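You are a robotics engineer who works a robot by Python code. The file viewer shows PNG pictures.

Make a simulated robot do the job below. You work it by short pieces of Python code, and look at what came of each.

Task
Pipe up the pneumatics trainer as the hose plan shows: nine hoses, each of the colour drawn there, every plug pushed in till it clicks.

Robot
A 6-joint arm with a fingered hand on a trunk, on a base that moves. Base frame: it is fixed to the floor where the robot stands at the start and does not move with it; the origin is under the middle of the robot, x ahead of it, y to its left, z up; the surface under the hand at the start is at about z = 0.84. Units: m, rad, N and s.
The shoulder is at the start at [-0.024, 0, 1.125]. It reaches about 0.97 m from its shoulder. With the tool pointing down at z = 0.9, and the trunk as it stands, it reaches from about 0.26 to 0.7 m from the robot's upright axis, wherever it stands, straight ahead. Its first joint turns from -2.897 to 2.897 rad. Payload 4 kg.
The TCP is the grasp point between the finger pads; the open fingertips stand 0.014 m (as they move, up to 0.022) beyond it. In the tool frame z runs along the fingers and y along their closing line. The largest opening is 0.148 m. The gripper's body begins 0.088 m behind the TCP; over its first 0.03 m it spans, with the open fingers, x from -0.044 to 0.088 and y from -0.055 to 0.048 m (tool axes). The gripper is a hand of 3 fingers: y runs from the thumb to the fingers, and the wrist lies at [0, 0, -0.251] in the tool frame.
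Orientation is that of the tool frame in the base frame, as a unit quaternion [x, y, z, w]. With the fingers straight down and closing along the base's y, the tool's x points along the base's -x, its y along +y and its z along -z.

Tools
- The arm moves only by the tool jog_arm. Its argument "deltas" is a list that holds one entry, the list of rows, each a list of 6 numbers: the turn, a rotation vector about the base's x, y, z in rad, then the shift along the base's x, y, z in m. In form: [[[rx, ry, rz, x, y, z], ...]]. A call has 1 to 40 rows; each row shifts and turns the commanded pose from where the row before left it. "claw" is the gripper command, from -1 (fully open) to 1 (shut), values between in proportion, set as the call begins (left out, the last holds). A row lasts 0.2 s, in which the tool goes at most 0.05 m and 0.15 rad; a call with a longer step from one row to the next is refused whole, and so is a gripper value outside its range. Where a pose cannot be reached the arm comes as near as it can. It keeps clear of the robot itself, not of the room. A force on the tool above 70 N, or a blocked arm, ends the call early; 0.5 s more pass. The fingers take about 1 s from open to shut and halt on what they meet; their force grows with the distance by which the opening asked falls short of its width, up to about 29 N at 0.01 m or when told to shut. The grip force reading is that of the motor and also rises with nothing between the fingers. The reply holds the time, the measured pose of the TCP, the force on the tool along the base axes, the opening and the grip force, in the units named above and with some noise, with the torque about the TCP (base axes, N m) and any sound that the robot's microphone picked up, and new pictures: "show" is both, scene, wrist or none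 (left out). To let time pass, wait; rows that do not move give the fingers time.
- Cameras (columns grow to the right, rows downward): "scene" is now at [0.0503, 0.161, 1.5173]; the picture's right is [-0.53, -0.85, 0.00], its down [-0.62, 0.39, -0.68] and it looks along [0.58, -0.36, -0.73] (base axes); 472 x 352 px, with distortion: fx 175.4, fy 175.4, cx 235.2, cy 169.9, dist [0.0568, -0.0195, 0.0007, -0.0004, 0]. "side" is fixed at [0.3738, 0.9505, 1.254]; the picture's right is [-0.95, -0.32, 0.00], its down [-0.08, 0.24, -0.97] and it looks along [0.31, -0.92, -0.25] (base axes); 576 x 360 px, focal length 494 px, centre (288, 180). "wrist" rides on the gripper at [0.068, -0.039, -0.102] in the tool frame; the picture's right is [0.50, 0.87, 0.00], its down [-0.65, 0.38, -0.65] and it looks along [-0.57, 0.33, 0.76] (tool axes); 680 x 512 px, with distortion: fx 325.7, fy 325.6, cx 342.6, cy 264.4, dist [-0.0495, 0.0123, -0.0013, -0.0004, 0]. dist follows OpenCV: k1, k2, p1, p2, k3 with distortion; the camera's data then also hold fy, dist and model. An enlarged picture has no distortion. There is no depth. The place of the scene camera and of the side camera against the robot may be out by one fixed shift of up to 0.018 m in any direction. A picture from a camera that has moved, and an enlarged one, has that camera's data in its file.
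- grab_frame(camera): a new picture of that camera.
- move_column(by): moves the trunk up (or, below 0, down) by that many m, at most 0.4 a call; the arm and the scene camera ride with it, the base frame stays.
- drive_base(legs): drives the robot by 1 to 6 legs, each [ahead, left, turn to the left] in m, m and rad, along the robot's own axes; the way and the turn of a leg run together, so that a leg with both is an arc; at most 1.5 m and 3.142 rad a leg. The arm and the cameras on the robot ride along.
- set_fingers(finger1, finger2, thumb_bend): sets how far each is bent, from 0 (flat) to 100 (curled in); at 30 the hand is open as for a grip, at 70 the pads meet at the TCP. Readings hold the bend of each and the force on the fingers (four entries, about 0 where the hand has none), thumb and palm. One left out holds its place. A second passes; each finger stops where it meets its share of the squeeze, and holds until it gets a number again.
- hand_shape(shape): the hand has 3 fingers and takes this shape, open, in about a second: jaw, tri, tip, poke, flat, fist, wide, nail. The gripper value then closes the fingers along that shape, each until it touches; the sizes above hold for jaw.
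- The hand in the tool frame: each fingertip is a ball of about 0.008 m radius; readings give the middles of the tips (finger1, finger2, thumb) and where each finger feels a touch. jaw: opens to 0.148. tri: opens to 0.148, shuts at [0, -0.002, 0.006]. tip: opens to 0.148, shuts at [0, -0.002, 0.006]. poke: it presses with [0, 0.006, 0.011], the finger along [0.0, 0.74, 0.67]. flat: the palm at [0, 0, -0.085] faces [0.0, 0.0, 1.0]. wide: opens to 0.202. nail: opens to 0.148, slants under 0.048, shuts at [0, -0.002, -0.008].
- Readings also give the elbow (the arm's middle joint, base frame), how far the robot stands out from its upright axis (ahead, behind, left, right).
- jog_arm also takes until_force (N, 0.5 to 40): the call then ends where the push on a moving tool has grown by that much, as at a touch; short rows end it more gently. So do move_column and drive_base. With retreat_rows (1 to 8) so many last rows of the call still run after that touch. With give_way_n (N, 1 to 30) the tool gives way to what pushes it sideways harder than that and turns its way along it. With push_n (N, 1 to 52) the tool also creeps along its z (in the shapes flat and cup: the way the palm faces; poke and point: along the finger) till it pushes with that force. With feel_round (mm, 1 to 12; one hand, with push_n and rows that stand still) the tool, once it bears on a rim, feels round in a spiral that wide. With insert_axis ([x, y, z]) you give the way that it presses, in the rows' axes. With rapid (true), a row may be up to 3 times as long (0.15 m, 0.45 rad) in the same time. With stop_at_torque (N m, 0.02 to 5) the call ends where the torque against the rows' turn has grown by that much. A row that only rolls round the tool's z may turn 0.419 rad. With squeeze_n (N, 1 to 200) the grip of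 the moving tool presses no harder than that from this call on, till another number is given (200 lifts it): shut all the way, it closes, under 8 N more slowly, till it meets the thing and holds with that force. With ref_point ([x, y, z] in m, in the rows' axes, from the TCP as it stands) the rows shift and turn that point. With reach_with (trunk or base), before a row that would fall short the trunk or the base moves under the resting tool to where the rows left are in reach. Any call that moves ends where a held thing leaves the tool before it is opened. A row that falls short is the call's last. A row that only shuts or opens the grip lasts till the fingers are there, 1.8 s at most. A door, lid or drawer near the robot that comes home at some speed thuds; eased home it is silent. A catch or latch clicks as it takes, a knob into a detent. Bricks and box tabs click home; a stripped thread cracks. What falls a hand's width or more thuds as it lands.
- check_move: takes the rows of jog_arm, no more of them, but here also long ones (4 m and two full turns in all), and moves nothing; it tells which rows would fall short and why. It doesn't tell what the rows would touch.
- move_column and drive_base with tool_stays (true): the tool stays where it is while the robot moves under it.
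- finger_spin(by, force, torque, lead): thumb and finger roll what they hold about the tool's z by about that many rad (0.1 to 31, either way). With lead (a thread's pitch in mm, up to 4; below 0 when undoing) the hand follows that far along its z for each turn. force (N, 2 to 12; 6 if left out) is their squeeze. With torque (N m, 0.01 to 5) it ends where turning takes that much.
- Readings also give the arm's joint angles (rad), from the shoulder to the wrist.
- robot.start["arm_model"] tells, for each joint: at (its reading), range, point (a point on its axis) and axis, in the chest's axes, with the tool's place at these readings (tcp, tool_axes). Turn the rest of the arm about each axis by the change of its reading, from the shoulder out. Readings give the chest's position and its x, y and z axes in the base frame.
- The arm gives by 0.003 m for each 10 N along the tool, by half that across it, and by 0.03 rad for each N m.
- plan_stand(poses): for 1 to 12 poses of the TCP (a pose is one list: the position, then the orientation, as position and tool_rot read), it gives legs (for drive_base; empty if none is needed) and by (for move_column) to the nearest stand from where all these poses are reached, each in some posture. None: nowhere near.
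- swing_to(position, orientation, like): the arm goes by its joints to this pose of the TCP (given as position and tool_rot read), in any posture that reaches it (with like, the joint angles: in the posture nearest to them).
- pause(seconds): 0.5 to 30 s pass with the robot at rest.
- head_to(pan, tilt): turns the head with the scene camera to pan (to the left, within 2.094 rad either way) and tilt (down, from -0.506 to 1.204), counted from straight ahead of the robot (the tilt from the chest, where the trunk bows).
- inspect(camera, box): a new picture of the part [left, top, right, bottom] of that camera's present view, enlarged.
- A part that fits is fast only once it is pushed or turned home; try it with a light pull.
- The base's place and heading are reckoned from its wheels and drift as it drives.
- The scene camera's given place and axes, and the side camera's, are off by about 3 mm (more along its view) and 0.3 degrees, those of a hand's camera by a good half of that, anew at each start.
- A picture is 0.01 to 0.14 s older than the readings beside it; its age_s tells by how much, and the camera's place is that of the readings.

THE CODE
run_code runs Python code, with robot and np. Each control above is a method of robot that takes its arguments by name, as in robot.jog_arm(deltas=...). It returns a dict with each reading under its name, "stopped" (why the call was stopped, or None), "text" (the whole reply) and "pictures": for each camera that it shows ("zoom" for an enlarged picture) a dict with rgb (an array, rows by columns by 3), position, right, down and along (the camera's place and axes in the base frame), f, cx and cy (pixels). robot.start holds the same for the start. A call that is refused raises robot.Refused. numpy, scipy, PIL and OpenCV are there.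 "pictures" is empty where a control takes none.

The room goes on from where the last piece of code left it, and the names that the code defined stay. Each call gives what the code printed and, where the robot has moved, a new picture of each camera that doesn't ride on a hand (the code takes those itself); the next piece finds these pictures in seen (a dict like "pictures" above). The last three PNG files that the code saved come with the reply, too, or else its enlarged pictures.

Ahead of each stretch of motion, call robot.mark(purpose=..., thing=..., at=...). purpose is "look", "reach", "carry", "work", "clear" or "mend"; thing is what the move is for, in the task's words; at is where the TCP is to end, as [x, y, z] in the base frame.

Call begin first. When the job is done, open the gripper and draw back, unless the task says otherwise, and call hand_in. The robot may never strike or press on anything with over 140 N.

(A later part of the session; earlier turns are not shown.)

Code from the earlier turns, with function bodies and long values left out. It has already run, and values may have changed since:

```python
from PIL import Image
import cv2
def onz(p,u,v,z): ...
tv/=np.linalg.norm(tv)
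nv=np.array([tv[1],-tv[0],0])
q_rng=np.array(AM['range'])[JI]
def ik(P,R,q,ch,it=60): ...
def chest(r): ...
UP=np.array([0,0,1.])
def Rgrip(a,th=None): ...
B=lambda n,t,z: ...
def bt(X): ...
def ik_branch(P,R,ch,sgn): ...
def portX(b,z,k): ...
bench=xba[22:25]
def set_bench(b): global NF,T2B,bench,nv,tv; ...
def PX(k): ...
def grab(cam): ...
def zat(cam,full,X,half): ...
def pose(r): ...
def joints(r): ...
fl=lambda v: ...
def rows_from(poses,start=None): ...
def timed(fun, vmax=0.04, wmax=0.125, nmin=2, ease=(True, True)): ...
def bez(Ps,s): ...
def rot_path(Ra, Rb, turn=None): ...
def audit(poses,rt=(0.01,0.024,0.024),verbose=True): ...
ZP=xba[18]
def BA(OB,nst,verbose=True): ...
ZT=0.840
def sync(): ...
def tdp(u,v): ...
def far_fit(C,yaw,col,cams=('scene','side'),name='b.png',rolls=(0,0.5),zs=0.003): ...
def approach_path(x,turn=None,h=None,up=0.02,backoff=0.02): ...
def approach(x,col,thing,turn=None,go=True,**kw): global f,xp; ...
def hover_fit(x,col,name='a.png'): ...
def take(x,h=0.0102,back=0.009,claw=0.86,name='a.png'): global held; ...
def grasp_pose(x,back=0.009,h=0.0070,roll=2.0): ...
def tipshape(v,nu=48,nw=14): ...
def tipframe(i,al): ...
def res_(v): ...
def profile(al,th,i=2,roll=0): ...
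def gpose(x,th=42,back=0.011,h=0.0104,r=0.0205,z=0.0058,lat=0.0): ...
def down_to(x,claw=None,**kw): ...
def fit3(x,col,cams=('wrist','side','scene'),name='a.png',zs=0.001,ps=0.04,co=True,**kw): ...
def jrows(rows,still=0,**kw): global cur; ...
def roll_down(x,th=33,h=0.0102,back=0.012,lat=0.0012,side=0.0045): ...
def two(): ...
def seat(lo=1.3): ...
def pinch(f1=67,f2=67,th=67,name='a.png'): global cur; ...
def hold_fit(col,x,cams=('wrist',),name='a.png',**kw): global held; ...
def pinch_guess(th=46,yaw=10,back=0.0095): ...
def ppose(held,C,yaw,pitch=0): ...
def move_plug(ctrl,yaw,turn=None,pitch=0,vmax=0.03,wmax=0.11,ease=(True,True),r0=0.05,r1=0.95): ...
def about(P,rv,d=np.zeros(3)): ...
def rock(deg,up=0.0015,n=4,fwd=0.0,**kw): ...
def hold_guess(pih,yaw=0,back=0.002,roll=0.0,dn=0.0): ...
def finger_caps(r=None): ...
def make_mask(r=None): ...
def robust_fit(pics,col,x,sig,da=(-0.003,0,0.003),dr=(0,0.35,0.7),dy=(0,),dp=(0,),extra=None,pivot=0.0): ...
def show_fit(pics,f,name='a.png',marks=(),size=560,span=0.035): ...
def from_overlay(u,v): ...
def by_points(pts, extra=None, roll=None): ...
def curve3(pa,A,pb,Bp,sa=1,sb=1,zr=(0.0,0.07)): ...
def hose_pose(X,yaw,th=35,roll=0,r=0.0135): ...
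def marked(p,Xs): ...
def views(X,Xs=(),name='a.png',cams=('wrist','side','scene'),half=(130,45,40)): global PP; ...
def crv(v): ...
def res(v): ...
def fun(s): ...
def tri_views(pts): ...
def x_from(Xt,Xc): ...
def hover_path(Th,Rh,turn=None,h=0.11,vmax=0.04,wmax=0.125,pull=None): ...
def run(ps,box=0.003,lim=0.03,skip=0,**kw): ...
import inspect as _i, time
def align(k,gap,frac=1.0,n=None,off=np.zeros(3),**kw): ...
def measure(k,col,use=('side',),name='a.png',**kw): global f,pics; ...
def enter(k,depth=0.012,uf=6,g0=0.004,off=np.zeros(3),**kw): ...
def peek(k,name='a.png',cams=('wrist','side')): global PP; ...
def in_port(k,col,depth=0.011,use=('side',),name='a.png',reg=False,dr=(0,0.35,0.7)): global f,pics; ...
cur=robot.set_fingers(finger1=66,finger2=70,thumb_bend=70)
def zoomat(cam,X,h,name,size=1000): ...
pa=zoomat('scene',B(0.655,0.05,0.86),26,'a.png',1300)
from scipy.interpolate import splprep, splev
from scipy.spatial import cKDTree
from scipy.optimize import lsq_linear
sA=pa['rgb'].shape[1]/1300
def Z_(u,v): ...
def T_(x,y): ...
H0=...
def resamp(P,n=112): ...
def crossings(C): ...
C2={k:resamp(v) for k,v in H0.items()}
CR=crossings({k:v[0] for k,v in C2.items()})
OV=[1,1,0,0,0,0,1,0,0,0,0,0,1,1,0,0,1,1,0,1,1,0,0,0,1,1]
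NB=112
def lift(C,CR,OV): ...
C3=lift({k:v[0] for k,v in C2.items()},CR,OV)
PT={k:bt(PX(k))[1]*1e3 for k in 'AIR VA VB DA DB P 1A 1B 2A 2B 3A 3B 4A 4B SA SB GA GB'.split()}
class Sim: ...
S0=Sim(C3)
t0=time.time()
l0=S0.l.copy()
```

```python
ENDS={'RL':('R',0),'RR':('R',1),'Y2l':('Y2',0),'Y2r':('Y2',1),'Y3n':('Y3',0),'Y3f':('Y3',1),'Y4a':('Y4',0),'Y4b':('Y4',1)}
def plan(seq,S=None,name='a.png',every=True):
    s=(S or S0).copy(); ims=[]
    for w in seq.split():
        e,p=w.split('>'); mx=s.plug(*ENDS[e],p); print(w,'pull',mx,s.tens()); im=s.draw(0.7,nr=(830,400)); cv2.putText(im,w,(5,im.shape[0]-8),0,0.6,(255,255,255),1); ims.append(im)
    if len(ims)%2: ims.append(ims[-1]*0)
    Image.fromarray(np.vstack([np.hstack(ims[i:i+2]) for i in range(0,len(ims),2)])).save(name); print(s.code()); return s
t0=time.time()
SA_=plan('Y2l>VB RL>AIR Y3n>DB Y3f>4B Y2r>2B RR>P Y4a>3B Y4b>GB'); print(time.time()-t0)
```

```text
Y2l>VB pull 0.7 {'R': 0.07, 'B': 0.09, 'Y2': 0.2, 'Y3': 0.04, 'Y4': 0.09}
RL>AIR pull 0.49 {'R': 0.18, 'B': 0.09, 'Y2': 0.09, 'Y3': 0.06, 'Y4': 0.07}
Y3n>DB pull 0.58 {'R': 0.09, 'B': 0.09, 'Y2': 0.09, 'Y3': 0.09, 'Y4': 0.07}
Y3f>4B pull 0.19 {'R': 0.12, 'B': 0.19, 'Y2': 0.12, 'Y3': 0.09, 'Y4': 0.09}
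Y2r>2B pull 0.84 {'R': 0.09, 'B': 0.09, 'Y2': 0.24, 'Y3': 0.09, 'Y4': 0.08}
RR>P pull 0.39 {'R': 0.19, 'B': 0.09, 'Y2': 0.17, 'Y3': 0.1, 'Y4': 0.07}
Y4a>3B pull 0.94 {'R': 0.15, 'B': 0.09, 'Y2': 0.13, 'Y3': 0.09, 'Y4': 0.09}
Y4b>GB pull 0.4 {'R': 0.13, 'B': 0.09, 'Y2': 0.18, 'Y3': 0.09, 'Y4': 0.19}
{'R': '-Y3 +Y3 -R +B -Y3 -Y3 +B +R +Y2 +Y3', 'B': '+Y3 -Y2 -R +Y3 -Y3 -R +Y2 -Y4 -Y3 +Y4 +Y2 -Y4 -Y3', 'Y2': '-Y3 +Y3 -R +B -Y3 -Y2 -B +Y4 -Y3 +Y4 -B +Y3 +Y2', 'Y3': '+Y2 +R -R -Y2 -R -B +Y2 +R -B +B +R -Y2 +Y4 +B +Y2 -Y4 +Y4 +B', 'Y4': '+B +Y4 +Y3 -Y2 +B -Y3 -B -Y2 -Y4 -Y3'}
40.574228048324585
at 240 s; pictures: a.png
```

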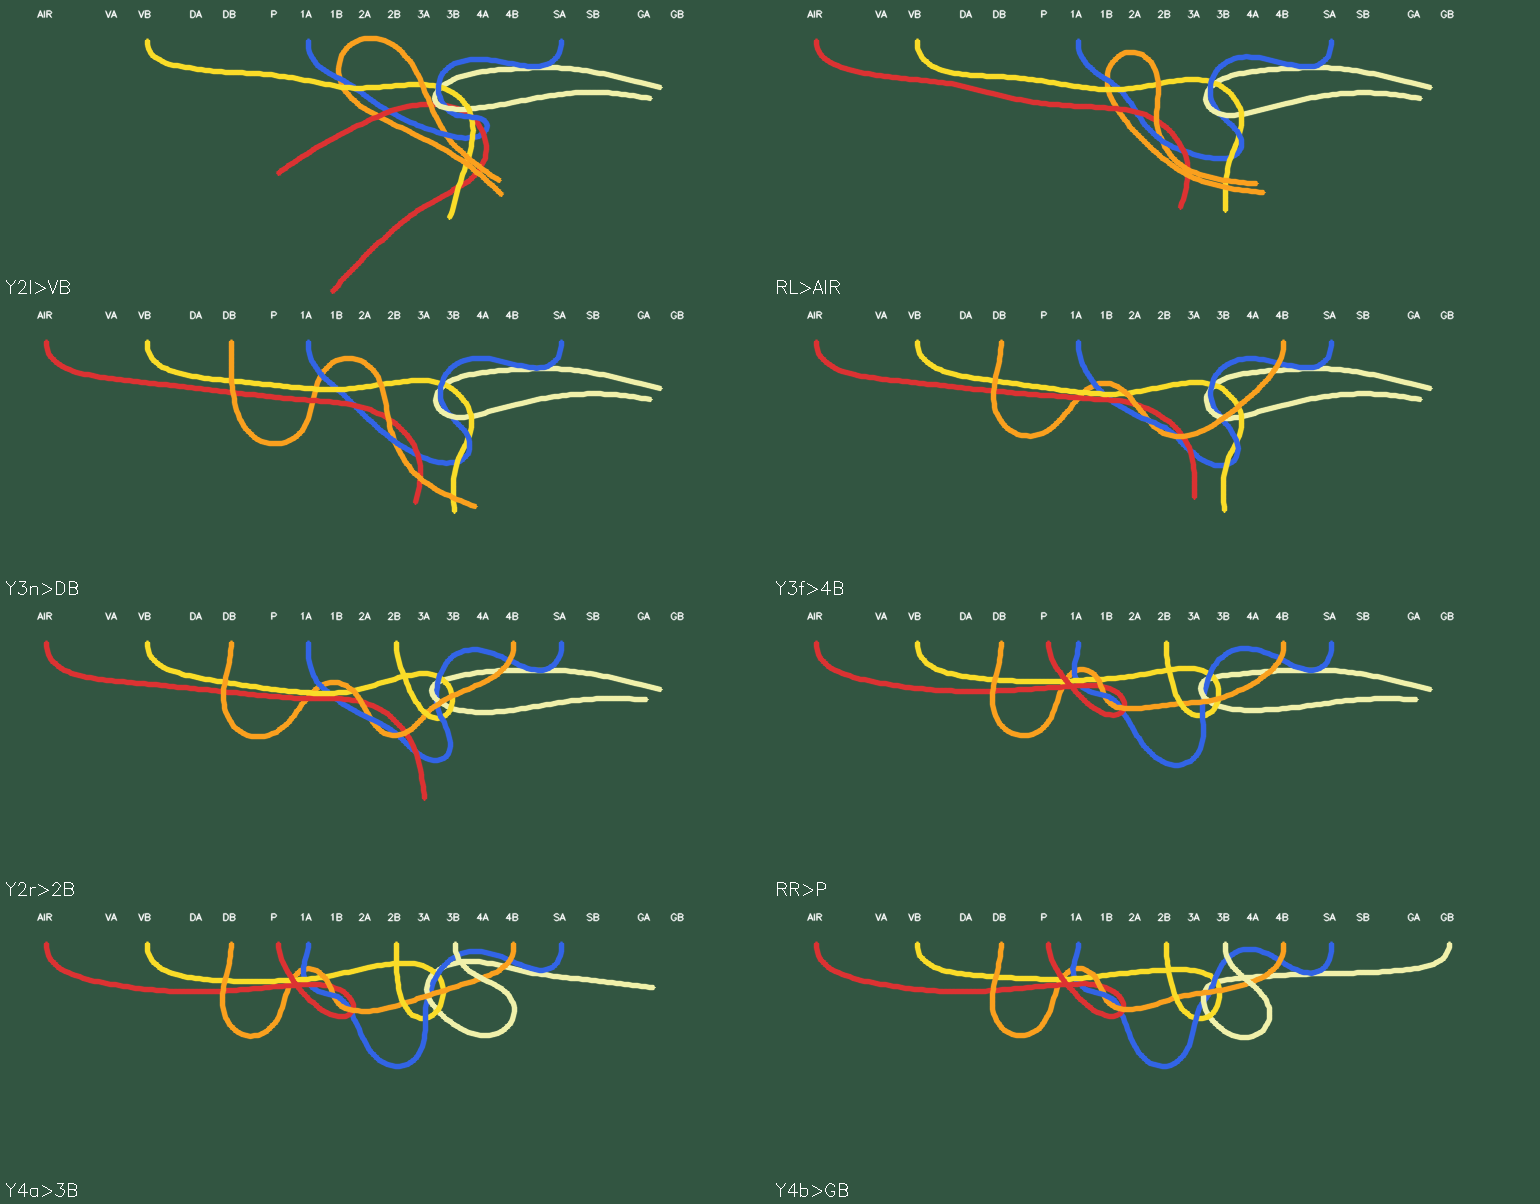

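```python
def spare(s):
    s=s.copy(); out=[]
    for d in range(0,100,2):
        s.l[:]=(665-d)/111; s.step(250)
        if d%20==18: s.step(800); out.append((d,s.tens()))
    for o in out: print(o)
    return s
spare(SA_)
SB_=plan('RL>P Y4a>3B Y4b>GB Y3f>4B RR>AIR Y3n>DB Y2l>1B Y2r>SB',name='a.png'); spare(SB_)
SC_=plan('Y2l>1B RL>P Y3n>VB Y3f>2B Y2r>SB RR>AIR Y4a>3B Y4b>GB',name='b.png'); spare(SC_)
```

```text
(18, {'R': 1.71, 'B': 1.71, 'Y2': 1.71, 'Y3': 1.71, 'Y4': 1.71})
(38, {'R': 3.17, 'B': 3.13, 'Y2': 3.19, 'Y3': 3.18, 'Y4': 3.15})
(58, {'R': 3.16, 'B': 3.14, 'Y2': 3.18, 'Y3': 3.17, 'Y4': 3.17})
(78, {'R': 3.16, 'B': 3.12, 'Y2': 3.18, 'Y3': 3.17, 'Y4': 3.18})
(98, {'R': 3.15, 'B': 3.13, 'Y2': 3.15, 'Y3': 3.17, 'Y4': 3.19})
RL>P pull 0.14 {'R': 0.09, 'B': 0.09, 'Y2': 0.04, 'Y3': 0.04, 'Y4': 0.03}
Y4a>3B pull 0.63 {'R': 0.09, 'B': 0.09, 'Y2': 0.04, 'Y3': 0.04, 'Y4': 0.09}
Y4b>GB pull 0.5 {'R': 0.09, 'B': 0.09, 'Y2': 0.03, 'Y3': 0.03, 'Y4': 0.09}
Y3f>4B pull 0.14 {'R': 0.09, 'B': 0.09, 'Y2': 0.07, 'Y3': 0.09, 'Y4': 0.09}
RR>AIR pull 0.62 {'R': 0.28, 'B': 0.13, 'Y2': 0.11, 'Y3': 0.1, 'Y4': 0.09}
Y3n>DB pull 0.86 {'R': 0.17, 'B': 0.09, 'Y2': 0.14, 'Y3': 0.09, 'Y4': 0.09}
Y2l>1B pull 0.75 {'R': 0.14, 'B': 0.09, 'Y2': 0.2, 'Y3': 0.1, 'Y4': 0.09}
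Y2r>SB pull 0.47 {'R': 0.14, 'B': 0.11, 'Y2': 0.18, 'Y3': 0.09, 'Y4': 0.09}
{'R': '+B +Y3 -Y2 -Y2 -Y3 +B -Y3 -Y2 +Y2 -Y3 -Y3', 'B': '-R +Y3 -Y2 -Y2 +Y3 -R -Y3 +Y4 -Y2 +Y2 +Y4 -Y3 -Y4 +Y2 +Y4 -Y4 +Y4 -Y3 +Y4', 'Y2': '+Y3 +R +Y2 +B +R -R -Y3 +Y3 +B -Y2 +R -Y3 +Y4 -B -Y3 -B +B +Y4 +Y4', 'Y3': '+R +R +Y2 -Y2 -B -R -Y2 +Y2 +R -B +R +B +B +Y4 +Y2 +Y4 +B +Y4', 'Y4': '+B +Y4 -Y3 -Y2 -B -B -Y3 +B -Y2 -B -Y4 -B -Y3 -B -Y2'}
(18, {'R': 1.71, 'B': 1.71, 'Y2': 1.71, 'Y3': 1.71, 'Y4': 1.71})
(38, {'R': 3.07, 'B': 3.12, 'Y2': 3.2, 'Y3': 3.18, 'Y4': 3.11})
(58, {'R': 3.04, 'B': 3.1, 'Y2': 3.2, 'Y3': 3.17, 'Y4': 3.08})
(78, {'R': 3.04, 'B': 3.09, 'Y2': 3.19, 'Y3': 3.17, 'Y4': 3.06})
(98, {'R': 3.02, 'B': 3.09, 'Y2': 3.19, 'Y3': 3.12, 'Y4': 3.04})
Y2l>1B pull 0.38 {'R': 0.01, 'B': 0.09, 'Y2': 0.09, 'Y3': 0.02, 'Y4': 0.03}
RL>P pull 0.2 {'R': 0.11, 'B': 0.09, 'Y2': 0.09, 'Y3': 0.02, 'Y4': 0.02}
Y3n>VB pull 0.75 {'R': 0.09, 'B': 0.09, 'Y2': 0.09, 'Y3': 0.09, 'Y4': 0.02}
Y3f>2B pull 0.61 {'R': 0.09, 'B': 0.09, 'Y2': 0.09, 'Y3': 0.11, 'Y4': 0.03}
Y2r>SB pull 0.32 {'R': 0.09, 'B': 0.09, 'Y2': 0.09, 'Y3': 0.09, 'Y4': 0.04}
RR>AIR pull 0.68 {'R': 0.17, 'B': 0.1, 'Y2': 0.09, 'Y3': 0.17, 'Y4': 0.02}
Y4a>3B pull 0.73 {'R': 0.12, 'B': 0.09, 'Y2': 0.1, 'Y3': 0.15, 'Y4': 0.09}
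Y4b>GB pull 0.48 {'R': 0.12, 'B': 0.09, 'Y2': 0.09, 'Y3': 0.15, 'Y4': 0.11}
{'R': '+Y3 +B -Y3 -Y3 +B', 'B': '+Y3 -R -Y3 +Y3 -R -Y2 +Y2 -Y4 -Y4 +Y4 +Y2 +Y4 +Y4', 'Y2': '+Y3 -Y3 -Y3 -Y4 -B +Y4 +Y4 -Y4 -B +B -Y4 +Y4 +Y4', 'Y3': '-R -B -Y2 -Y3 +Y2 +R -B +B +R +Y2 +Y3', 'Y4': '+Y2 +Y4 +Y4 +B +Y2 +Y2 -Y2 -Y2 +B -Y4 -Y4 -B -Y2 -B -B -Y2'}
(18, {'R': 1.71, 'B': 1.71, 'Y2': 1.71, 'Y3': 1.71, 'Y4': 1.71})
(38, {'R': 3.13, 'B': 3.12, 'Y2': 3.17, 'Y3': 3.15, 'Y4': 3.2})
(58, {'R': 3.12, 'B': 3.12, 'Y2': 3.17, 'Y3': 3.14, 'Y4': 3.19})
(78, {'R': 3.12, 'B': 3.15, 'Y2': 3.17, 'Y3': 3.14, 'Y4': 3.19})
(98, {'R': 3.1, 'B': 3.14, 'Y2': 3.17, 'Y3': 3.12, 'Y4': 3.19})
at 240 s; pictures: a.png, b.png
```

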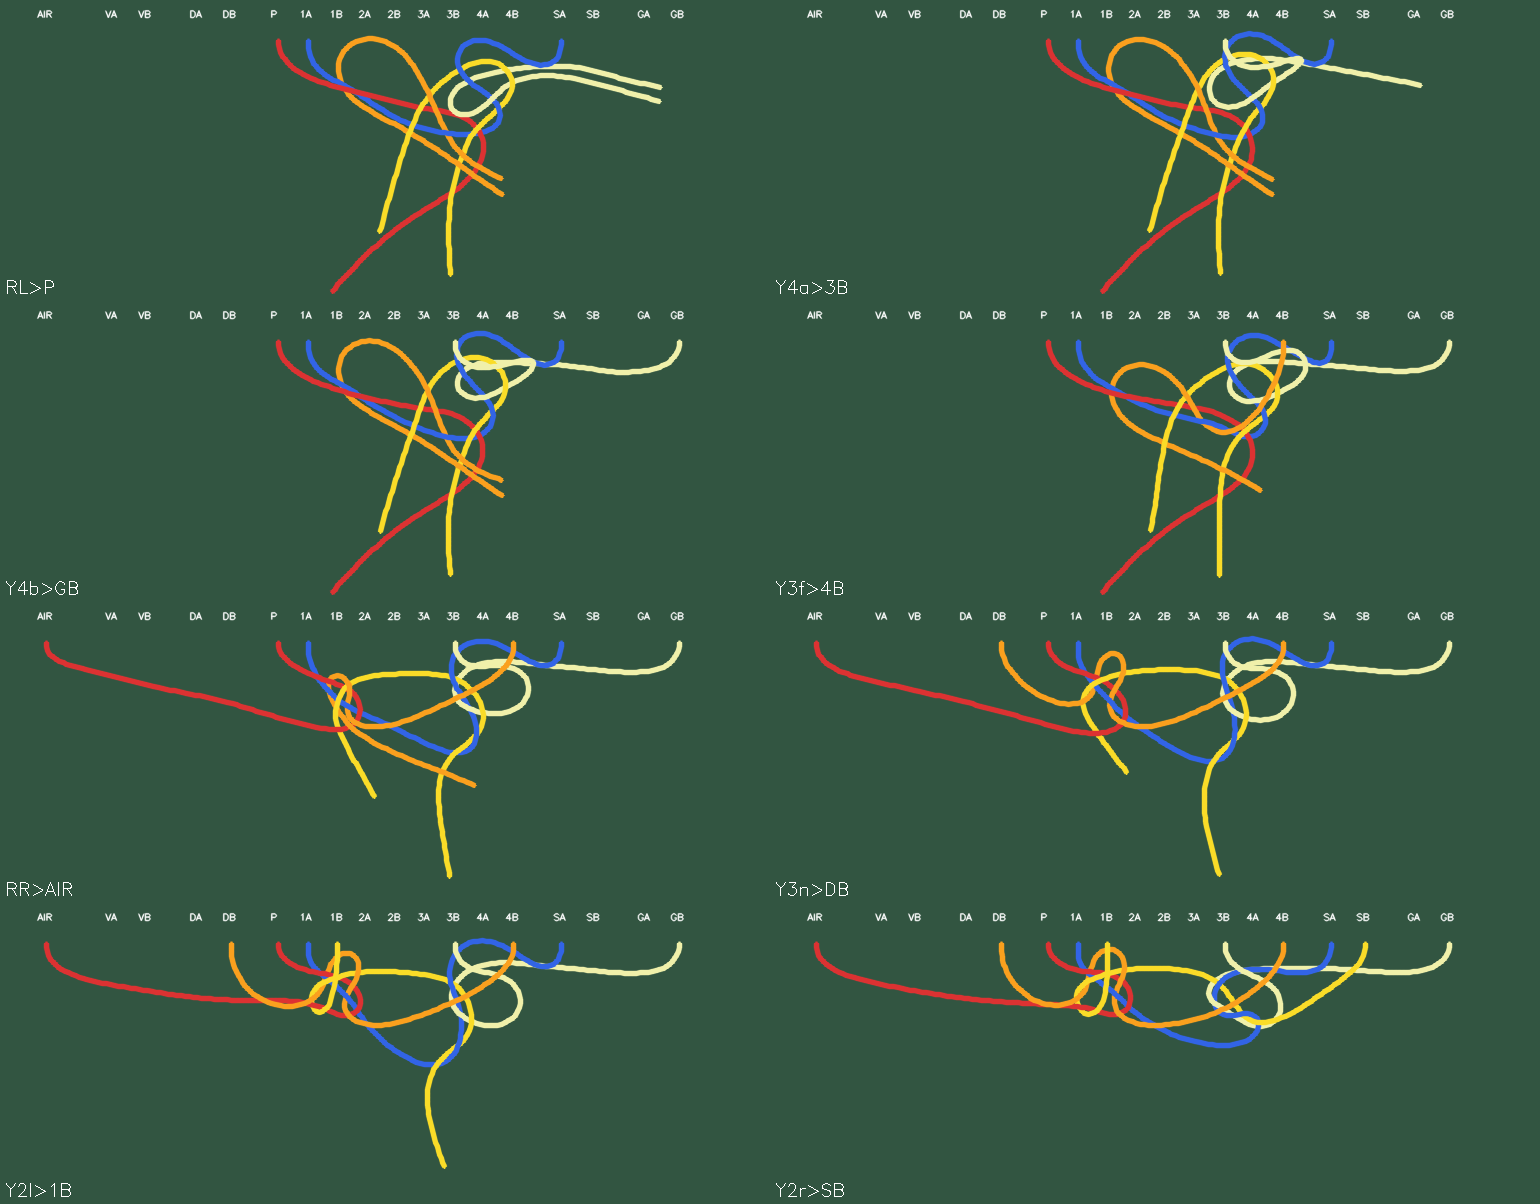

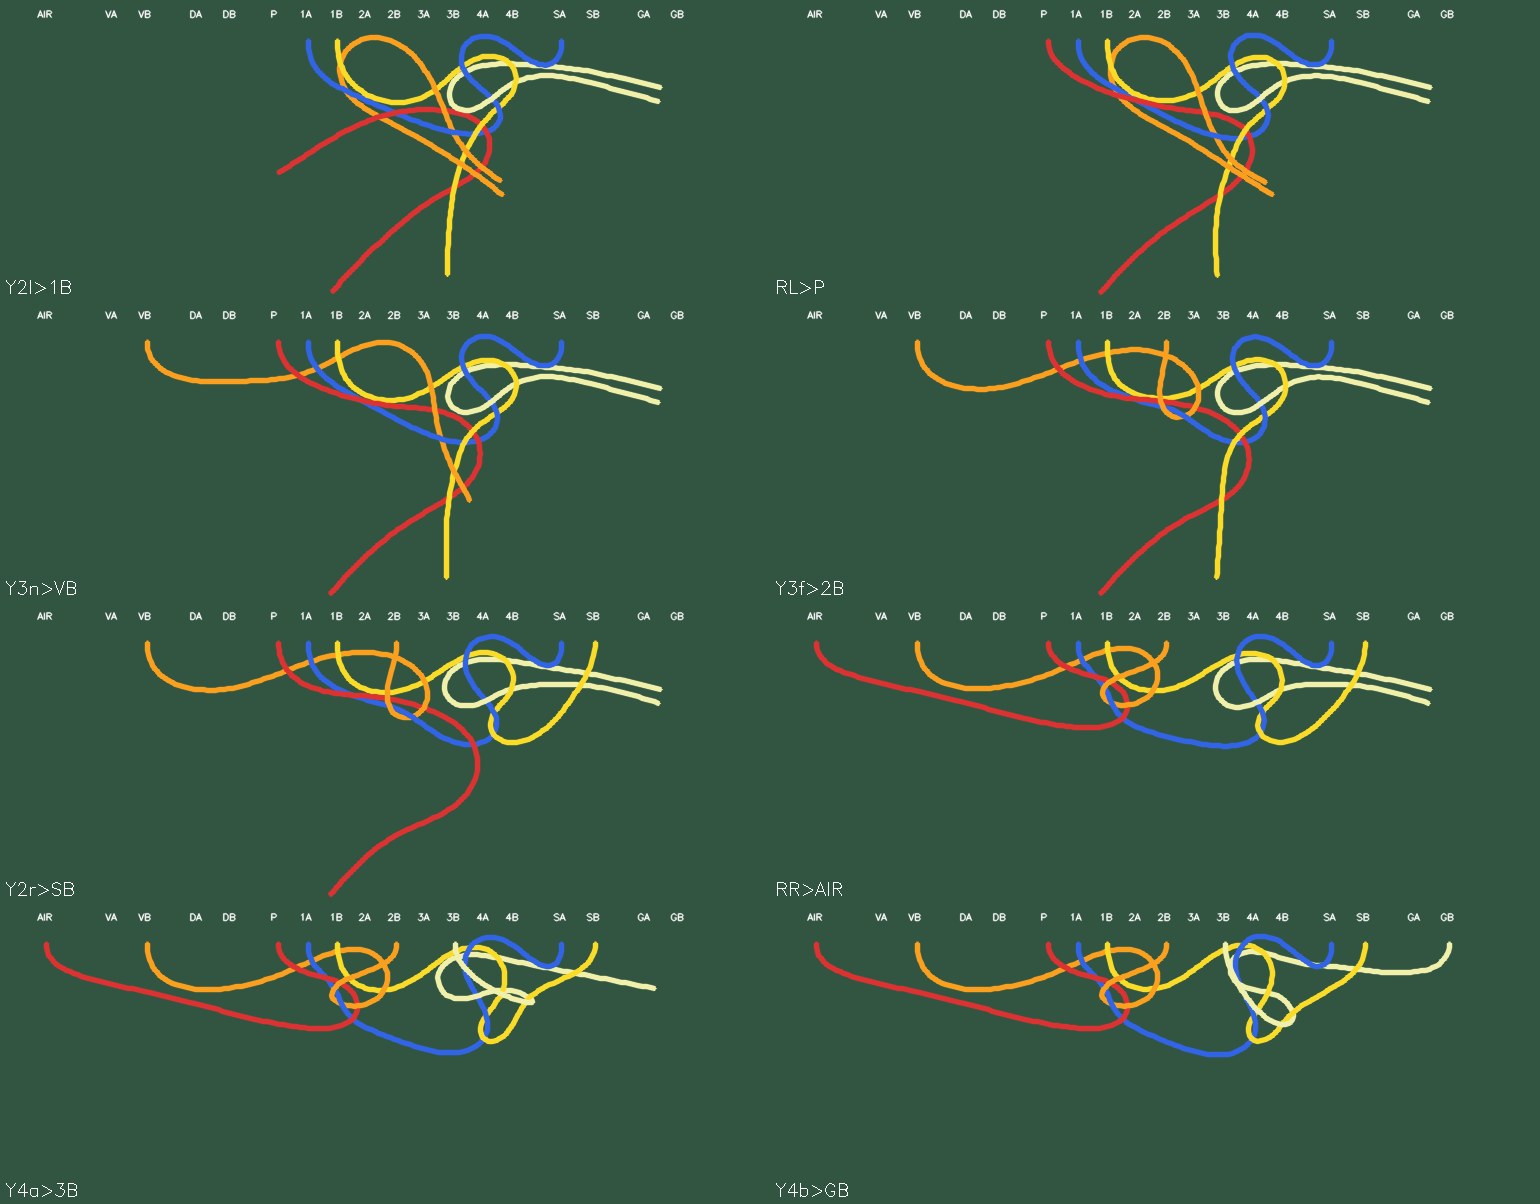

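```python
def spare(s):
    s=s.copy()
    for d in range(0,100,2):
        s.l[:]=(665-d)/111; s.step(250)
        if d%20==18: s.step(800); print(d,{k:round(float(np.percentile(s.T[i],90)/0.03),2) for i,k in enumerate(s.ks)})
    return s
spare(SA_); print(); spare(SC_)
```

```text
18 {'R': 0.18, 'B': 0.04, 'Y2': 0.2, 'Y3': 0.15, 'Y4': 0.32}
38 {'R': 0.19, 'B': 0.03, 'Y2': 0.28, 'Y3': 0.13, 'Y4': 0.34}
58 {'R': 0.17, 'B': 0.02, 'Y2': 0.33, 'Y3': 0.14, 'Y4': 0.28}
78 {'R': 0.22, 'B': 0.01, 'Y2': 0.27, 'Y3': 0.11, 'Y4': 0.32}
98 {'R': 0.23, 'B': 0.06, 'Y2': 0.26, 'Y3': 0.1, 'Y4': 0.3}

18 {'R': 0.21, 'B': 0.08, 'Y2': 0.02, 'Y3': 0.17, 'Y4': 0.12}
38 {'R': 0.18, 'B': 0.11, 'Y2': 0.03, 'Y3': 0.13, 'Y4': 0.16}
58 {'R': 0.18, 'B': 0.12, 'Y2': 0.06, 'Y3': 0.11, 'Y4': 0.15}
78 {'R': 0.21, 'B': 0.13, 'Y2': 0.11, 'Y3': 0.11, 'Y4': 0.19}
98 {'R': 0.2, 'B': 0.09, 'Y2': 0.18, 'Y3': 0.17, 'Y4': 0.2}
at 240 s; pictures: none, as the robot has not moved
```

```python
print(q_rng.round(2).tolist())
def chest_at(dt,dn=0.0,dz=0.0):
    ch=chest(cur); return (ch[0]+dt*tv+dn*nv+dz*UP,ch[1])
def seq_margin(poses,ch,sgn=-1):
    q=ik_branch(*poses[-1],ch,sgn)
    if q is None: return -9,None,0
    m=9; j5=9
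    for T,R in poses[::-1]:
        q,e=ik(T,R,q,ch)
        if e>1e-3: return -8,q,0
        m=min(m,np.minimum(q-q_rng[:,0],q_rng[:,1]-q).min()); j5=min(j5,abs(q[4]))
    return m,q,j5
def job_poses(n,t,yaw,port,th1=52):
    x=np.r_[B(n,t,ZT+0.007),np.radians(yaw),0,0]; ps=[gpose(x,th=th,back=0.007) for th in np.linspace(14,th1,6)]; T0,R0=ps[-1]; R1=Rgrip(nv,np.radians(58)); T1=PX(port)-0.035*nv+0.008*UP
    rp=rot_path(R0,R1,-np.radians(yaw)); ps+=[(T0+(T1-T0)*s+0.08*np.sin(np.pi*s)*UP,rp(s)) for s in np.linspace(0,1,25)[1:]]
    return ps
jobs={'RL':(.57,.315,130,'P'),'Y2l':(.465,.158,173,'1B'),'Y3n':(.538,-.037,235,'VB'),'Y3n-':(.538,-.037,-125,'VB'),'Y3f':(.555,-.04,-125,'2B'),'Y2r':(.407,.054,-177,'SB'),'Y2r+':(.407,.054,183,'SB'),'RR':(.397,.237,142,'AIR'),'Y4a':(.68,-.24,-100,'3B'),'Y4b':(.69,-.24,-100,'GB'),
 'B1r':(.44,.43,-160,'2A'),'B1r+':(.44,.43,200,'2A'),'B1l':(.42,.485,200,'VA'),'Y1r':(.715,.375,5,'4B'),'Y1l':(.695,.416,21,'DB'),'B3f':(.46,-.29,-98,'4A'),'B3n':(.405,-.28,-98,'DA'),'B4l':(.82,-.375,18,'3A'),'B4r':(.84,-.425,18,'GA')}
sts=(-0.2,-0.1,0,0.1,0.2,0.3)
print('      ',sts)
for k,j in jobs.items():
    ps=job_poses(*j); print(k.ljust(5),' '.join('%5.2f/%.2f'%(seq_margin(ps,chest_at(s-0.10))[0::2]) for s in sts))
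```

```text
[[-2.86, 2.86], [-1.47, 2.06], [0.03, 2.57], [-2.86, 2.86], [-2.01, 2.01], [-3.0, 3.0]]
       (-0.2, -0.1, 0, 0.1, 0.2, 0.3)
RL    -9.00/0.00 -9.00/0.00 -9.00/0.00 -9.00/0.00 -9.00/0.00 -9.00/0.00
Y2l   -9.00/0.00 -9.00/0.00 -9.00/0.00 -9.00/0.00 -9.00/0.00 -9.00/0.00
Y3n   -9.00/0.00 -9.00/0.00 -9.00/0.00 -9.00/0.00 -9.00/0.00 -9.00/0.00
Y3n-  -9.00/0.00 -9.00/0.00 -9.00/0.00 -9.00/0.00 -9.00/0.00 -9.00/0.00
Y3f   -9.00/0.00 -9.00/0.00 -9.00/0.00 -9.00/0.00 -9.00/0.00 -9.00/0.00
Y2r   -9.00/0.00 -9.00/0.00 -9.00/0.00 -9.00/0.00 -9.00/0.00 -9.00/0.00
Y2r+  -9.00/0.00 -9.00/0.00 -9.00/0.00 -9.00/0.00 -9.00/0.00 -9.00/0.00
RR    -9.00/0.00 -9.00/0.00 -9.00/0.00 -9.00/0.00 -9.00/0.00 -9.00/0.00
Y4a   -9.00/0.00 -9.00/0.00 -9.00/0.00 -9.00/0.00 -9.00/0.00 -9.00/0.00
Y4b   -9.00/0.00 -9.00/0.00 -9.00/0.00 -9.00/0.00 -9.00/0.00 -9.00/0.00
B1r   -9.00/0.00 -9.00/0.00 -9.00/0.00 -9.00/0.00 -9.00/0.00 -9.00/0.00
B1r+  -9.00/0.00 -9.00/0.00 -9.00/0.00 -9.00/0.00 -9.00/0.00 -9.00/0.00
B1l   -9.00/0.00 -9.00/0.00 -9.00/0.00 -9.00/0.00 -9.00/0.00 -9.00/0.00
Y1r   -9.00/0.00 -9.00/0.00 -9.00/0.00 -9.00/0.00 -9.00/0.00 -9.00/0.00
Y1l   -9.00/0.00 -9.00/0.00 -9.00/0.00 -9.00/0.00 -9.00/0.00 -9.00/0.00
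B3f   -9.00/0.00 -9.00/0.00 -9.00/0.00 -9.00/0.00 -9.00/0.00 -9.00/0.00
B3n   -9.00/0.00 -9.00/0.00 -9.00/0.00 -9.00/0.00 -9.00/0.00 -9.00/0.00
B4l   -9.00/0.00 -9.00/0.00 -9.00/0.00 -9.00/0.00 -9.00/0.00 -9.00/0.00
B4r   -9.00/0.00 -9.00/0.00 -9.00/0.00 -9.00/0.00 -9.00/0.00 -9.00/0.00
at 240 s; pictures: none, as the robot has not moved
```

```python
ps=job_poses(*jobs['RL']); ch=chest_at(0); print(ch, bt(ps[-1][0]))
print(ik(*ps[-1],joints(cur),ch)); print(ik(*pose(cur),joints(cur),ch)); print(ik_branch(*pose(cur),ch,-1)); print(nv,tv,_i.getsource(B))
```

```text
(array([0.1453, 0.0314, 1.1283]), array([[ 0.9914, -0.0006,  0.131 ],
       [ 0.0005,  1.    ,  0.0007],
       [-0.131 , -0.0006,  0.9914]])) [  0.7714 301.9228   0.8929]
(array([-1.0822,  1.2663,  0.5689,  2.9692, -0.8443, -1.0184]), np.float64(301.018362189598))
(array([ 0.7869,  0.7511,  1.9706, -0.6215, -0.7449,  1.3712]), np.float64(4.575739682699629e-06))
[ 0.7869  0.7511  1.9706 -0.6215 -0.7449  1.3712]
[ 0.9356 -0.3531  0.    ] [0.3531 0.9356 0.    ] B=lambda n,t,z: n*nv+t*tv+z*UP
at 240 s; pictures: none, as the robot has not moved
```

```python
import types
mine=set('H0 C2 C3 CR OV NB S0 T_ Z_ lift plan spare ENDS jobs sts pa pb pc sA resamp crossings measure align enter peek in_port PT Sim SA_ SB_ SC_ l0 t0 zoomat ch td chest_at'.split())
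import dis
def gl(c):
    s={i.argval for i in dis.get_instructions(c) if i.opname=='LOAD_GLOBAL'}
    for k_ in c.co_consts:
        if isinstance(k_,types.CodeType): s|=gl(k_)
    return s
for k_,v_ in list(globals().items()):
    if isinstance(v_,types.FunctionType) and k_ not in mine and gl(v_.__code__)&mine: print(k_,gl(v_.__code__)&mine)
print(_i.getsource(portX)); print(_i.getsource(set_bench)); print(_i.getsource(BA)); print(bench,ZP,PT,T2B)
```

```text
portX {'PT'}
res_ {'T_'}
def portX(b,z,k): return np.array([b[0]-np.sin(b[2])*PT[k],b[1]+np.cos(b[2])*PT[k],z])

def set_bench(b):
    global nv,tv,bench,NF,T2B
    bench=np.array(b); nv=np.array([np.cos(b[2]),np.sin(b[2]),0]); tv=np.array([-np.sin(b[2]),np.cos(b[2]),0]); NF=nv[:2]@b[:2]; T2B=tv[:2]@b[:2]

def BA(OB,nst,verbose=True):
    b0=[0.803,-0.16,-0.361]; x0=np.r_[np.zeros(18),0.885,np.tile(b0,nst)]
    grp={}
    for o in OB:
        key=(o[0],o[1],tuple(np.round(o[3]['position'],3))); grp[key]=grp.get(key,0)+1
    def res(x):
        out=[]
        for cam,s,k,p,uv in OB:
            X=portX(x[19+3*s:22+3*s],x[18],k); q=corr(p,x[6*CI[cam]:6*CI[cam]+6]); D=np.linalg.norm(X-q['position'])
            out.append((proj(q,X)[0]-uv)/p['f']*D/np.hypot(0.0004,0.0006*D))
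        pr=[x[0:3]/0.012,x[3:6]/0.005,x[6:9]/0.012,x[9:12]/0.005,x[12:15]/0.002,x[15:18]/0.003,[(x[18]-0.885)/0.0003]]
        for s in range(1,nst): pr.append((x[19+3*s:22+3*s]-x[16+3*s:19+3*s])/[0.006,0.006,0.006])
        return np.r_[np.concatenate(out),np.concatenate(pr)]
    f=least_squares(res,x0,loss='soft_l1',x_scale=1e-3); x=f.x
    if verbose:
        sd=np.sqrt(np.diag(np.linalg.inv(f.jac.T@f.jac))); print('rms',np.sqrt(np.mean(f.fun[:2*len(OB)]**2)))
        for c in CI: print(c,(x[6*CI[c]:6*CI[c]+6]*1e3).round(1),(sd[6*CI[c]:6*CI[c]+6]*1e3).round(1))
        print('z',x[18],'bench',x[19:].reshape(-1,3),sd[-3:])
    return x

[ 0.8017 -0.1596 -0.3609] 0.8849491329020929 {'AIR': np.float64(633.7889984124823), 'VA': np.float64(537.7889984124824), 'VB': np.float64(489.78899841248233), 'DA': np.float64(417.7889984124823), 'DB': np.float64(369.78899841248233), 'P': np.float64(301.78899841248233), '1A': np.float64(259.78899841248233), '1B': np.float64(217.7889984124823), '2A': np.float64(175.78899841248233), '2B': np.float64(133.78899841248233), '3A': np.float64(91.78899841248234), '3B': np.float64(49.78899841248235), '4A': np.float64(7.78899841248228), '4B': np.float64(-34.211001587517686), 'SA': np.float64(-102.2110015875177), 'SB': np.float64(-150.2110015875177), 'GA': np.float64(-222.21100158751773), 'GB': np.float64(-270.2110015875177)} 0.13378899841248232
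at 240 s; pictures: none, as the robot has not moved
```

```python
PTM=dict(PT); PT={k:round(v/1e3-T2B,4) for k,v in PTM.items()}; print(PT, bt(PX('SA')))
for m_ in ('port','plug','draw'):
    c_=getattr(Sim,m_).__code__; getattr(Sim,m_).__code__=c_.replace(co_names=tuple('PTM' if n_=='PT' else n_ for n_ in c_.co_names))
print('      ',sts)
for k,j in jobs.items():
    ps=job_poses(*j); print(k.ljust(5),' '.join('%5.2f/%.2f'%(seq_margin(ps,chest_at(s-0.10))[0::2]) for s in sts))
```

```text
{'AIR': np.float64(0.5), 'VA': np.float64(0.404), 'VB': np.float64(0.356), 'DA': np.float64(0.284), 'DB': np.float64(0.236), 'P': np.float64(0.168), '1A': np.float64(0.126), '1B': np.float64(0.084), '2A': np.float64(0.042), '2B': np.float64(0.0), '3A': np.float64(-0.042), '3B': np.float64(-0.084), '4A': np.float64(-0.126), '4B': np.float64(-0.168), 'SA': np.float64(-0.236), 'SB': np.float64(-0.284), 'GA': np.float64(-0.356), 'GB': np.float64(-0.404)} [ 0.8064 -0.1022  0.8849]
       (-0.2, -0.1, 0, 0.1, 0.2, 0.3)
RL    -0.05/0.32  0.00/0.47  0.06/0.59  0.10/0.66  0.12/0.65  0.10/0.68
Y2l   -0.08/0.52 -0.06/0.63 -0.07/0.59 -0.10/0.55 -0.22/0.55 -0.36/0.59
Y3n   -9.00/0.00 -9.00/0.00 -0.82/0.49 -0.96/0.54 -1.09/0.54 -1.20/0.60
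Y3n-  -9.00/0.00 -9.00/0.00  0.01/0.57  0.03/0.54  0.01/0.54 -0.03/0.60
Y3f   -0.09/0.70 -0.05/0.67 -0.01/0.60  0.01/0.57 -0.01/0.58 -0.04/0.63
Y2r   -0.65/0.58 -0.53/0.50 -0.41/0.44 -0.33/0.43 -0.24/0.46 -0.19/0.53
Y2r+  -0.09/0.58 -0.10/0.50 -0.17/0.44 -0.33/0.43 -0.48/0.46 -0.61/0.53
RR    -9.00/0.00 -9.00/0.00 -9.00/0.00  0.10/0.37  0.04/0.38  0.01/0.43
Y4a    0.02/0.72  0.01/0.69 -0.03/0.70 -0.08/0.64 -0.13/0.55 -0.18/0.43
Y4b    0.01/0.69 -0.00/0.63 -0.03/0.55 -0.08/0.45 -0.13/0.33 -0.18/0.18
B1r   -8.00/0.00 -8.00/0.00 -8.00/0.00 -0.53/0.78 -0.43/0.65 -0.32/0.56
B1r+  -8.00/0.00 -8.00/0.00 -0.20/0.73 -0.21/0.78 -0.22/0.65 -0.26/0.56
B1l   -9.00/0.00 -9.00/0.00 -8.00/0.00 -0.20/0.50 -0.20/0.62 -0.23/0.57
Y1r   -8.00/0.00 -0.03/0.56 -0.02/0.41 -0.05/0.26 -0.13/0.14  0.30/0.10
Y1l   -8.00/0.00 -0.09/0.39 -0.09/0.26 -0.13/0.14  0.37/0.07 -0.87/0.13
B3f    0.12/0.28  0.17/0.23  0.15/0.25 -0.04/0.28 -0.17/0.32 -0.23/0.36
B3n   -9.00/0.00 -0.00/0.16  0.05/0.14 -0.00/0.19 -0.19/0.24 -0.26/0.27
B4l   -0.37/0.48 -0.25/0.57 -0.23/0.61 -8.00/0.00 -8.00/0.00 -8.00/0.00
B4r   -0.35/0.55 -0.28/0.65 -8.00/0.00 -8.00/0.00 -8.00/0.00 -8.00/0.00
at 240 s; pictures: none, as the robot has not moved
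```

```python
def qpath(poses,q,ch):
    Q=[]
    for T,R in poses:
        q,e=ik(T,R,q,ch)
        if e>1e-3: return None
        Q.append(q)
    return np.array(Q)
def marg(Q):
    if Q is None: return (-9,0)
    M=np.minimum(Q-q_rng[:,0],q_rng[:,1]-Q).min(0); return M.min(),M.argmin()+1
for s in (-0.1,0.1,0.3):
  print('stand',s); ch=chest_at(s-0.10)
  for k,j in jobs.items():
    if k[-1] in '+-' and k!='Y3n-' or k=='Y3n': continue
    ps=job_poses(*j); o=k.ljust(5)
    for sg in(1,-1):
        q=ik_branch(*ps[0],ch,sg); Q=None if q is None else qpath(ps[:6],q,ch)
        o+=' | pick%+d '%sg+('none'.ljust(42) if Q is None else '%5.2f j%d '%marg(Q)+' '.join('%5.2f'%v for v in np.r_[Q[0,3:],Q[-1,3:]]))
    q=ik_branch(*ps[-1],ch,-1); print(o,'| port',None if q is None else q[3:].round(2))
```

```text
stand -0.1
RL    | pick+1  0.79 j5  0.28  0.80 -0.73  0.94  1.22 -1.34 | pick-1  0.00 j4 -2.86 -0.80  2.41 -2.20 -1.22  1.80 | port [ 1.28 -0.71  0.29]
Y2l   | pick+1  0.56 j3  0.21  0.66 -1.54  0.43  1.43 -1.78 | pick-1 -0.06 j4 -2.93 -0.66  1.60 -2.71 -1.43  1.36 | port [ 1.   -0.71  0.53]
Y3n-  | pick+1  0.43 j6 -0.24  0.64 -2.57 -0.41  1.42 -2.36 | pick-1 -0.04 j4  2.90 -0.64  0.57  2.73 -1.42  0.78 | port None
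Y3f   | pick+1  0.41 j6 -0.23  0.67 -2.60 -0.42  1.45 -2.38 | pick-1 -0.05 j4  2.91 -0.67  0.55  2.72 -1.45  0.76 | port [ 0.73 -0.72  0.74]
Y2r   | pick+1  0.24 j3  0.18  0.50 -1.83  0.25  1.29 -1.97 | pick-1 -0.10 j4 -2.96 -0.50  1.31 -2.89 -1.29  1.17 | port [-0.15 -0.81  1.15]
RR    | pick+1  0.47 j3  0.42  0.47 -1.00  0.96  1.05 -1.74 | pick-1  0.14 j4 -2.72 -0.47  2.14 -2.18 -1.05  1.40 | port None
Y4a   | pick+1 -0.56 j6 -0.29  0.69  2.88 -0.93  1.16  3.56 | pick-1  0.01 j4  2.86 -0.69 -0.26  2.22 -1.16  0.42 | port [ 0.47 -0.75  0.9 ]
Y4b   | pick+1 -0.53 j6 -0.28  0.71  2.88 -0.92  1.18  3.53 | pick-1 -0.00 j4  2.86 -0.71 -0.27  2.22 -1.18  0.39 | port [-0.5  -0.79  1.3 ]
B1r   | pick+1 none                                       | pick-1 none                                       | port [ 0.87 -0.71  0.64]
B1l   | pick+1 none                                       | pick-1 none                                       | port None
Y1r   | pick+1 -0.30 j6 -0.25  0.95  1.84 -1.70  0.67  3.30 | pick-1 -0.03 j4  2.89 -0.95 -1.30  1.44 -0.67  0.16 | port [ 0.21 -0.79  1.02]
Y1l   | pick+1 -0.43 j6 -0.19  0.95  1.57 -2.04  0.51  3.43 | pick-1 -0.09 j4  2.95 -0.95 -1.57  1.11 -0.51  0.29 | port [ 1.5  -0.74  0.06]
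B3f   | pick+1 -1.16 j6 -0.70  0.23  3.08 -1.34  0.87  4.16 | pick-1  0.17 j3  2.44 -0.23 -0.06  1.80 -0.87  1.02 | port [ 0.34 -0.77  0.96]
B3n   | pick+1 -0.00 j3 -1.20  0.16 -2.73 -1.42  0.85 -1.93 | pick-1 -0.00 j3  1.94 -0.16  0.41  1.72 -0.85  1.21 | port [ 1.66 -0.78 -0.13]
B4l   | pick+1  0.92 j3  0.34  0.88  0.11  1.69  0.75 -1.25 | pick-1 -1.39 j6 -2.81 -0.88 -3.03 -1.45 -0.75 -4.39 | port [ 0.6  -0.74  0.82]
B4r   | pick+1  0.50 j3  0.31  1.10  0.14  1.52  0.78 -1.06 | pick-1 -1.20 j6 -2.84 -1.10 -3.00 -1.62 -0.78 -4.21 | port [-0.36 -0.8   1.23]
stand 0.1
RL    | pick+1  0.70 j3  0.38  0.66 -1.17  0.79  1.28 -1.63 | pick-1  0.10 j4 -2.76 -0.66  1.98 -2.35 -1.28  1.51 | port [ 0.63 -0.73  0.8 ]
Y2l   | pick+1  0.30 j3  0.18  0.55 -1.98  0.19  1.37 -2.03 | pick-1 -0.10 j4 -2.96 -0.55  1.16 -2.95 -1.37  1.11 | port [ 0.37 -0.77  0.95]
Y3n-  | pick+1  0.03 j6 -0.30  0.54 -2.97 -0.68  1.19 -2.47 | pick-1  0.03 j4  2.84 -0.54  0.17  2.46 -1.19  0.67 | port [ 1.24 -0.71  0.33]
Y3f   | pick+1  0.01 j6 -0.29  0.57 -2.99 -0.67  1.22 -2.50 | pick-1  0.01 j4  2.85 -0.57  0.15  2.47 -1.22  0.64 | port [ 0.11 -0.79  1.06]
Y2r   | pick+1  0.11 j3  0.05  0.43 -2.31 -0.05  1.22 -2.18 | pick-1 -0.33 j4 -3.09 -0.43  0.84 -3.19 -1.22  0.96 | port [-0.74 -0.77  1.43]
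RR    | pick+1  0.10 j3  0.61  0.37 -1.66  0.67  1.08 -1.99 | pick-1  0.10 j3 -2.53 -0.37  1.48 -2.47 -1.08  1.16 | port [ 1.72 -0.8  -0.2 ]
Y4a   | pick+1 -0.41 j6 -0.20  0.75  2.47 -1.11  0.97  3.41 | pick-1 -0.08 j4  2.94 -0.75 -0.67  2.03 -0.97  0.27 | port [-0.15 -0.81  1.15]
Y4b   | pick+1 -0.38 j6 -0.20  0.78  2.47 -1.09  0.99  3.38 | pick-1 -0.08 j4  2.94 -0.78 -0.67  2.05 -0.99  0.24 | port [-1.1  -0.75  1.69]
B1r   | pick+1  0.37 j5  0.07  0.78 -1.69  0.25  1.64 -1.82 | pick-1 -0.21 j4 -3.07 -0.78  1.45 -2.90 -1.64  1.32 | port [ 0.24 -0.78  1.01]
B1l   | pick+1  0.31 j5  0.08  0.83 -1.59  0.30  1.70 -1.74 | pick-1 -0.20 j4 -3.06 -0.83  1.55 -2.84 -1.70  1.41 | port [ 1.39 -0.72  0.17]
Y1r   | pick+1 -0.90 j6 -0.23  0.53  1.65 -2.41  0.69  3.91 | pick-1 -0.05 j4  2.91 -0.53 -1.49  0.73 -0.69  0.76 | port [-0.4  -0.8   1.25]
Y1l   | pick+1 -1.04 j6 -0.15  0.50  1.35 -2.79  0.67  4.04 | pick-1 -0.13 j4  3.00 -0.50 -1.79  0.35 -0.67  0.90 | port [ 0.85 -0.71  0.66]
B3f   | pick+1 -1.06 j6 -0.24  0.32  2.19 -1.80  0.78  4.06 | pick-1 -0.04 j4  2.91 -0.32 -0.95  1.34 -0.78  0.92 | port [-0.27 -0.8   1.2 ]
B3n   | pick+1 -1.25 j6 -0.27  0.22  2.16 -1.98  0.82  4.25 | pick-1 -0.00 j4  2.87 -0.22 -0.98  1.16 -0.82  1.11 | port [ 1.   -0.71  0.53]
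B4l   | pick+1 none                                       | pick-1 none                                       | port [-0.02 -0.8   1.11]
B4r   | pick+1 none                                       | pick-1 none                                       | port [-0.95 -0.76  1.58]
stand 0.3
RL    | pick+1  0.57 j5  0.37  0.68 -1.59  0.55  1.43 -1.80 | pick-1  0.10 j4 -2.77 -0.68  1.55 -2.59 -1.43  1.34 | port [ 0.01 -0.8   1.09]
Y2l   | pick+1  0.37 j3  0.05  0.59 -2.39 -0.08  1.41 -2.24 | pick-1 -0.36 j4 -3.09 -0.59  0.76 -3.22 -1.41  0.90 | port [-0.24 -0.8   1.19]
Y3n-  | pick+1 -0.62 j6 -0.25  0.60  2.85 -0.92  1.07  3.62 | pick-1 -0.03 j4  2.90 -0.60 -0.29  2.22 -1.07  0.48 | port [ 0.59 -0.74  0.83]
Y3f   | pick+1 -0.58 j6 -0.23  0.63  2.85 -0.90  1.10  3.59 | pick-1 -0.04 j4  2.91 -0.63 -0.29  2.24 -1.10  0.45 | port [-0.49 -0.79  1.29]
Y2r   | pick+1  0.29 j6 -0.09  0.53 -2.71 -0.33  1.28 -2.39 | pick-1 -0.19 j4  3.05 -0.53  0.43  2.81 -1.28  0.75 | port [-1.34 -0.76  1.92]
RR    | pick+1  0.08 j3  0.41  0.43 -2.13  0.29  1.20 -2.11 | pick-1  0.01 j4 -2.73 -0.43  1.01 -2.85 -1.20  1.04 | port [ 1.05 -0.7   0.49]
Y4a   | pick+1 -0.04 j6 -0.10  1.15  2.12 -1.09  0.87  3.05 | pick-1 -0.18 j4  3.04 -1.15 -1.02  2.05 -0.87 -0.10 | port [-0.74 -0.77  1.43]
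Y4b   | pick+1 -0.01 j6 -0.10  1.29  2.11 -1.07  0.89  3.01 | pick-1 -0.18 j4  3.04 -1.29 -1.03  2.08 -0.89 -0.13 | port [-1.74 -0.85  2.39]
B1r   | pick+1  0.31 j3  0.02  0.56 -2.03  0.04  1.38 -2.06 | pick-1 -0.26 j4 -3.12 -0.56  1.11 -3.10 -1.38  1.08 | port [-0.37 -0.8   1.24]
B1l   | pick+1  0.34 j3  0.05  0.57 -1.90  0.12  1.39 -2.00 | pick-1 -0.23 j4 -3.09 -0.57  1.24 -3.02 -1.39  1.15 | port [ 0.75 -0.72  0.73]
Y1r   | pick+1  0.32 j3  0.03  0.34  1.09  0.09 -0.81  1.07 | pick-1 -0.30 j4 -3.11 -0.34 -2.05 -3.05  0.81 -2.08 | port [-0.99 -0.75  1.6 ]
Y1l   | pick+1 -0.03 j4  0.18  0.33  0.73  2.90  0.85 -2.04 | pick-1 -2.18 j6 -2.96 -0.33 -2.41 -0.25 -0.85 -5.18 | port [ 0.22 -0.78  1.01]
B3f   | pick+1 -0.70 j6 -0.05  0.64  1.78 -1.86  0.59  3.70 | pick-1 -0.23 j4  3.10 -0.64 -1.36  1.28 -0.59  0.56 | port [-0.86 -0.76  1.51]
B3n   | pick+1 -0.91 j6 -0.02  0.54  1.69 -2.10  0.61  3.91 | pick-1 -0.26 j4  3.12 -0.54 -1.45  1.04 -0.61  0.77 | port [ 0.37 -0.77  0.95]
B4l   | pick+1 none                                       | pick-1 none                                       | port [-0.62 -0.78  1.36]
B4r   | pick+1 none                                       | pick-1 none                                       | port [-1.57 -0.8   2.17]
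at 240 s; pictures: none, as the robot has not moved
```

```python
x=np.r_[B(0.570,0.315,ZT+0.007),np.radians(130),0,0]
xp=fit3(x,'r',cams=('side','scene'),zs=0.0005,ps=0.03,dr=(0,0.5))
```

```text
plug [0.5684 0.3166 0.8478] [133.    2.5  -1.2] [109, 98] 0.2
at 240 s; pictures: a.png
```

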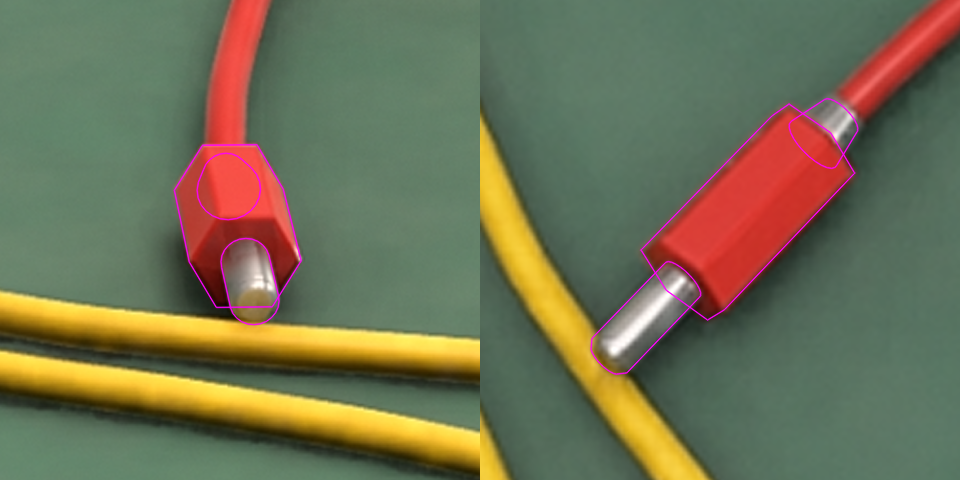

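```python
def leave_to(Th,Rh,turn=None,h=0.12,vmax=0.045,wmax=0.13,out=0.035,r0=0.1):
    Ta,Ra=pose(cur); rp=rot_path(Ra,Rh,None if turn is None else np.radians(turn))
    c1=Ta-out*nv+0.055*UP; c2=0.5*(Ta+Th)-0.03*nv; c2[2]=ZT+h+0.02; c3=Th.copy(); c3[2]=max(ZT+h,Th[2]+0.02)
    def fun(s):
        u=np.clip((s-r0)/(0.9-r0),0,1); return bez([Ta,c1,c2,c3,Th],s),rp(0.6*u+0.4*u*u*(3-2*u))
    return timed(fun,vmax=vmax,wmax=wmax)
Tg,Rg=gpose(xp,th=14,back=0.007,h=0.010); Th=Tg+0.035*UP
ps=leave_to(Th,Rg,turn=133); print([ (bt(p[0]-pose(cur)[0])*1e3).round(0).tolist() for p in ps[:5]]); audit(ps)
robot.mark(purpose='clear',thing='blue hose plug in STOPPER A',at=fl(ps[2][0]))
c=robot.check_move(deltas=[rows_from(ps)]); print(c['text'][:300])
```

```text
[[-13.0, 7.0, 16.0], [-28.0, 26.0, 30.0], [-41.0, 44.0, 38.0], [-52.0, 64.0, 45.0], [-63.0, 85.0, 50.0]]
audit {'n': 22.0, 'err': 0.0, 'lim': 0.051, 'j5': 0.726, 'dq': 0.201, 'box': 0.028, 'table': 0.033} q_end [-0.02  0.53  1.86 -2.8  -0.74  1.98]
every row is in reach
fingertips at the last pose, as now bent (base frame): [[0.642, 0.109, 0.891], [0.659, 0.095, 0.886], [0.642, 0.089, 0.886]]
at 240 s; pictures: scene, side
```

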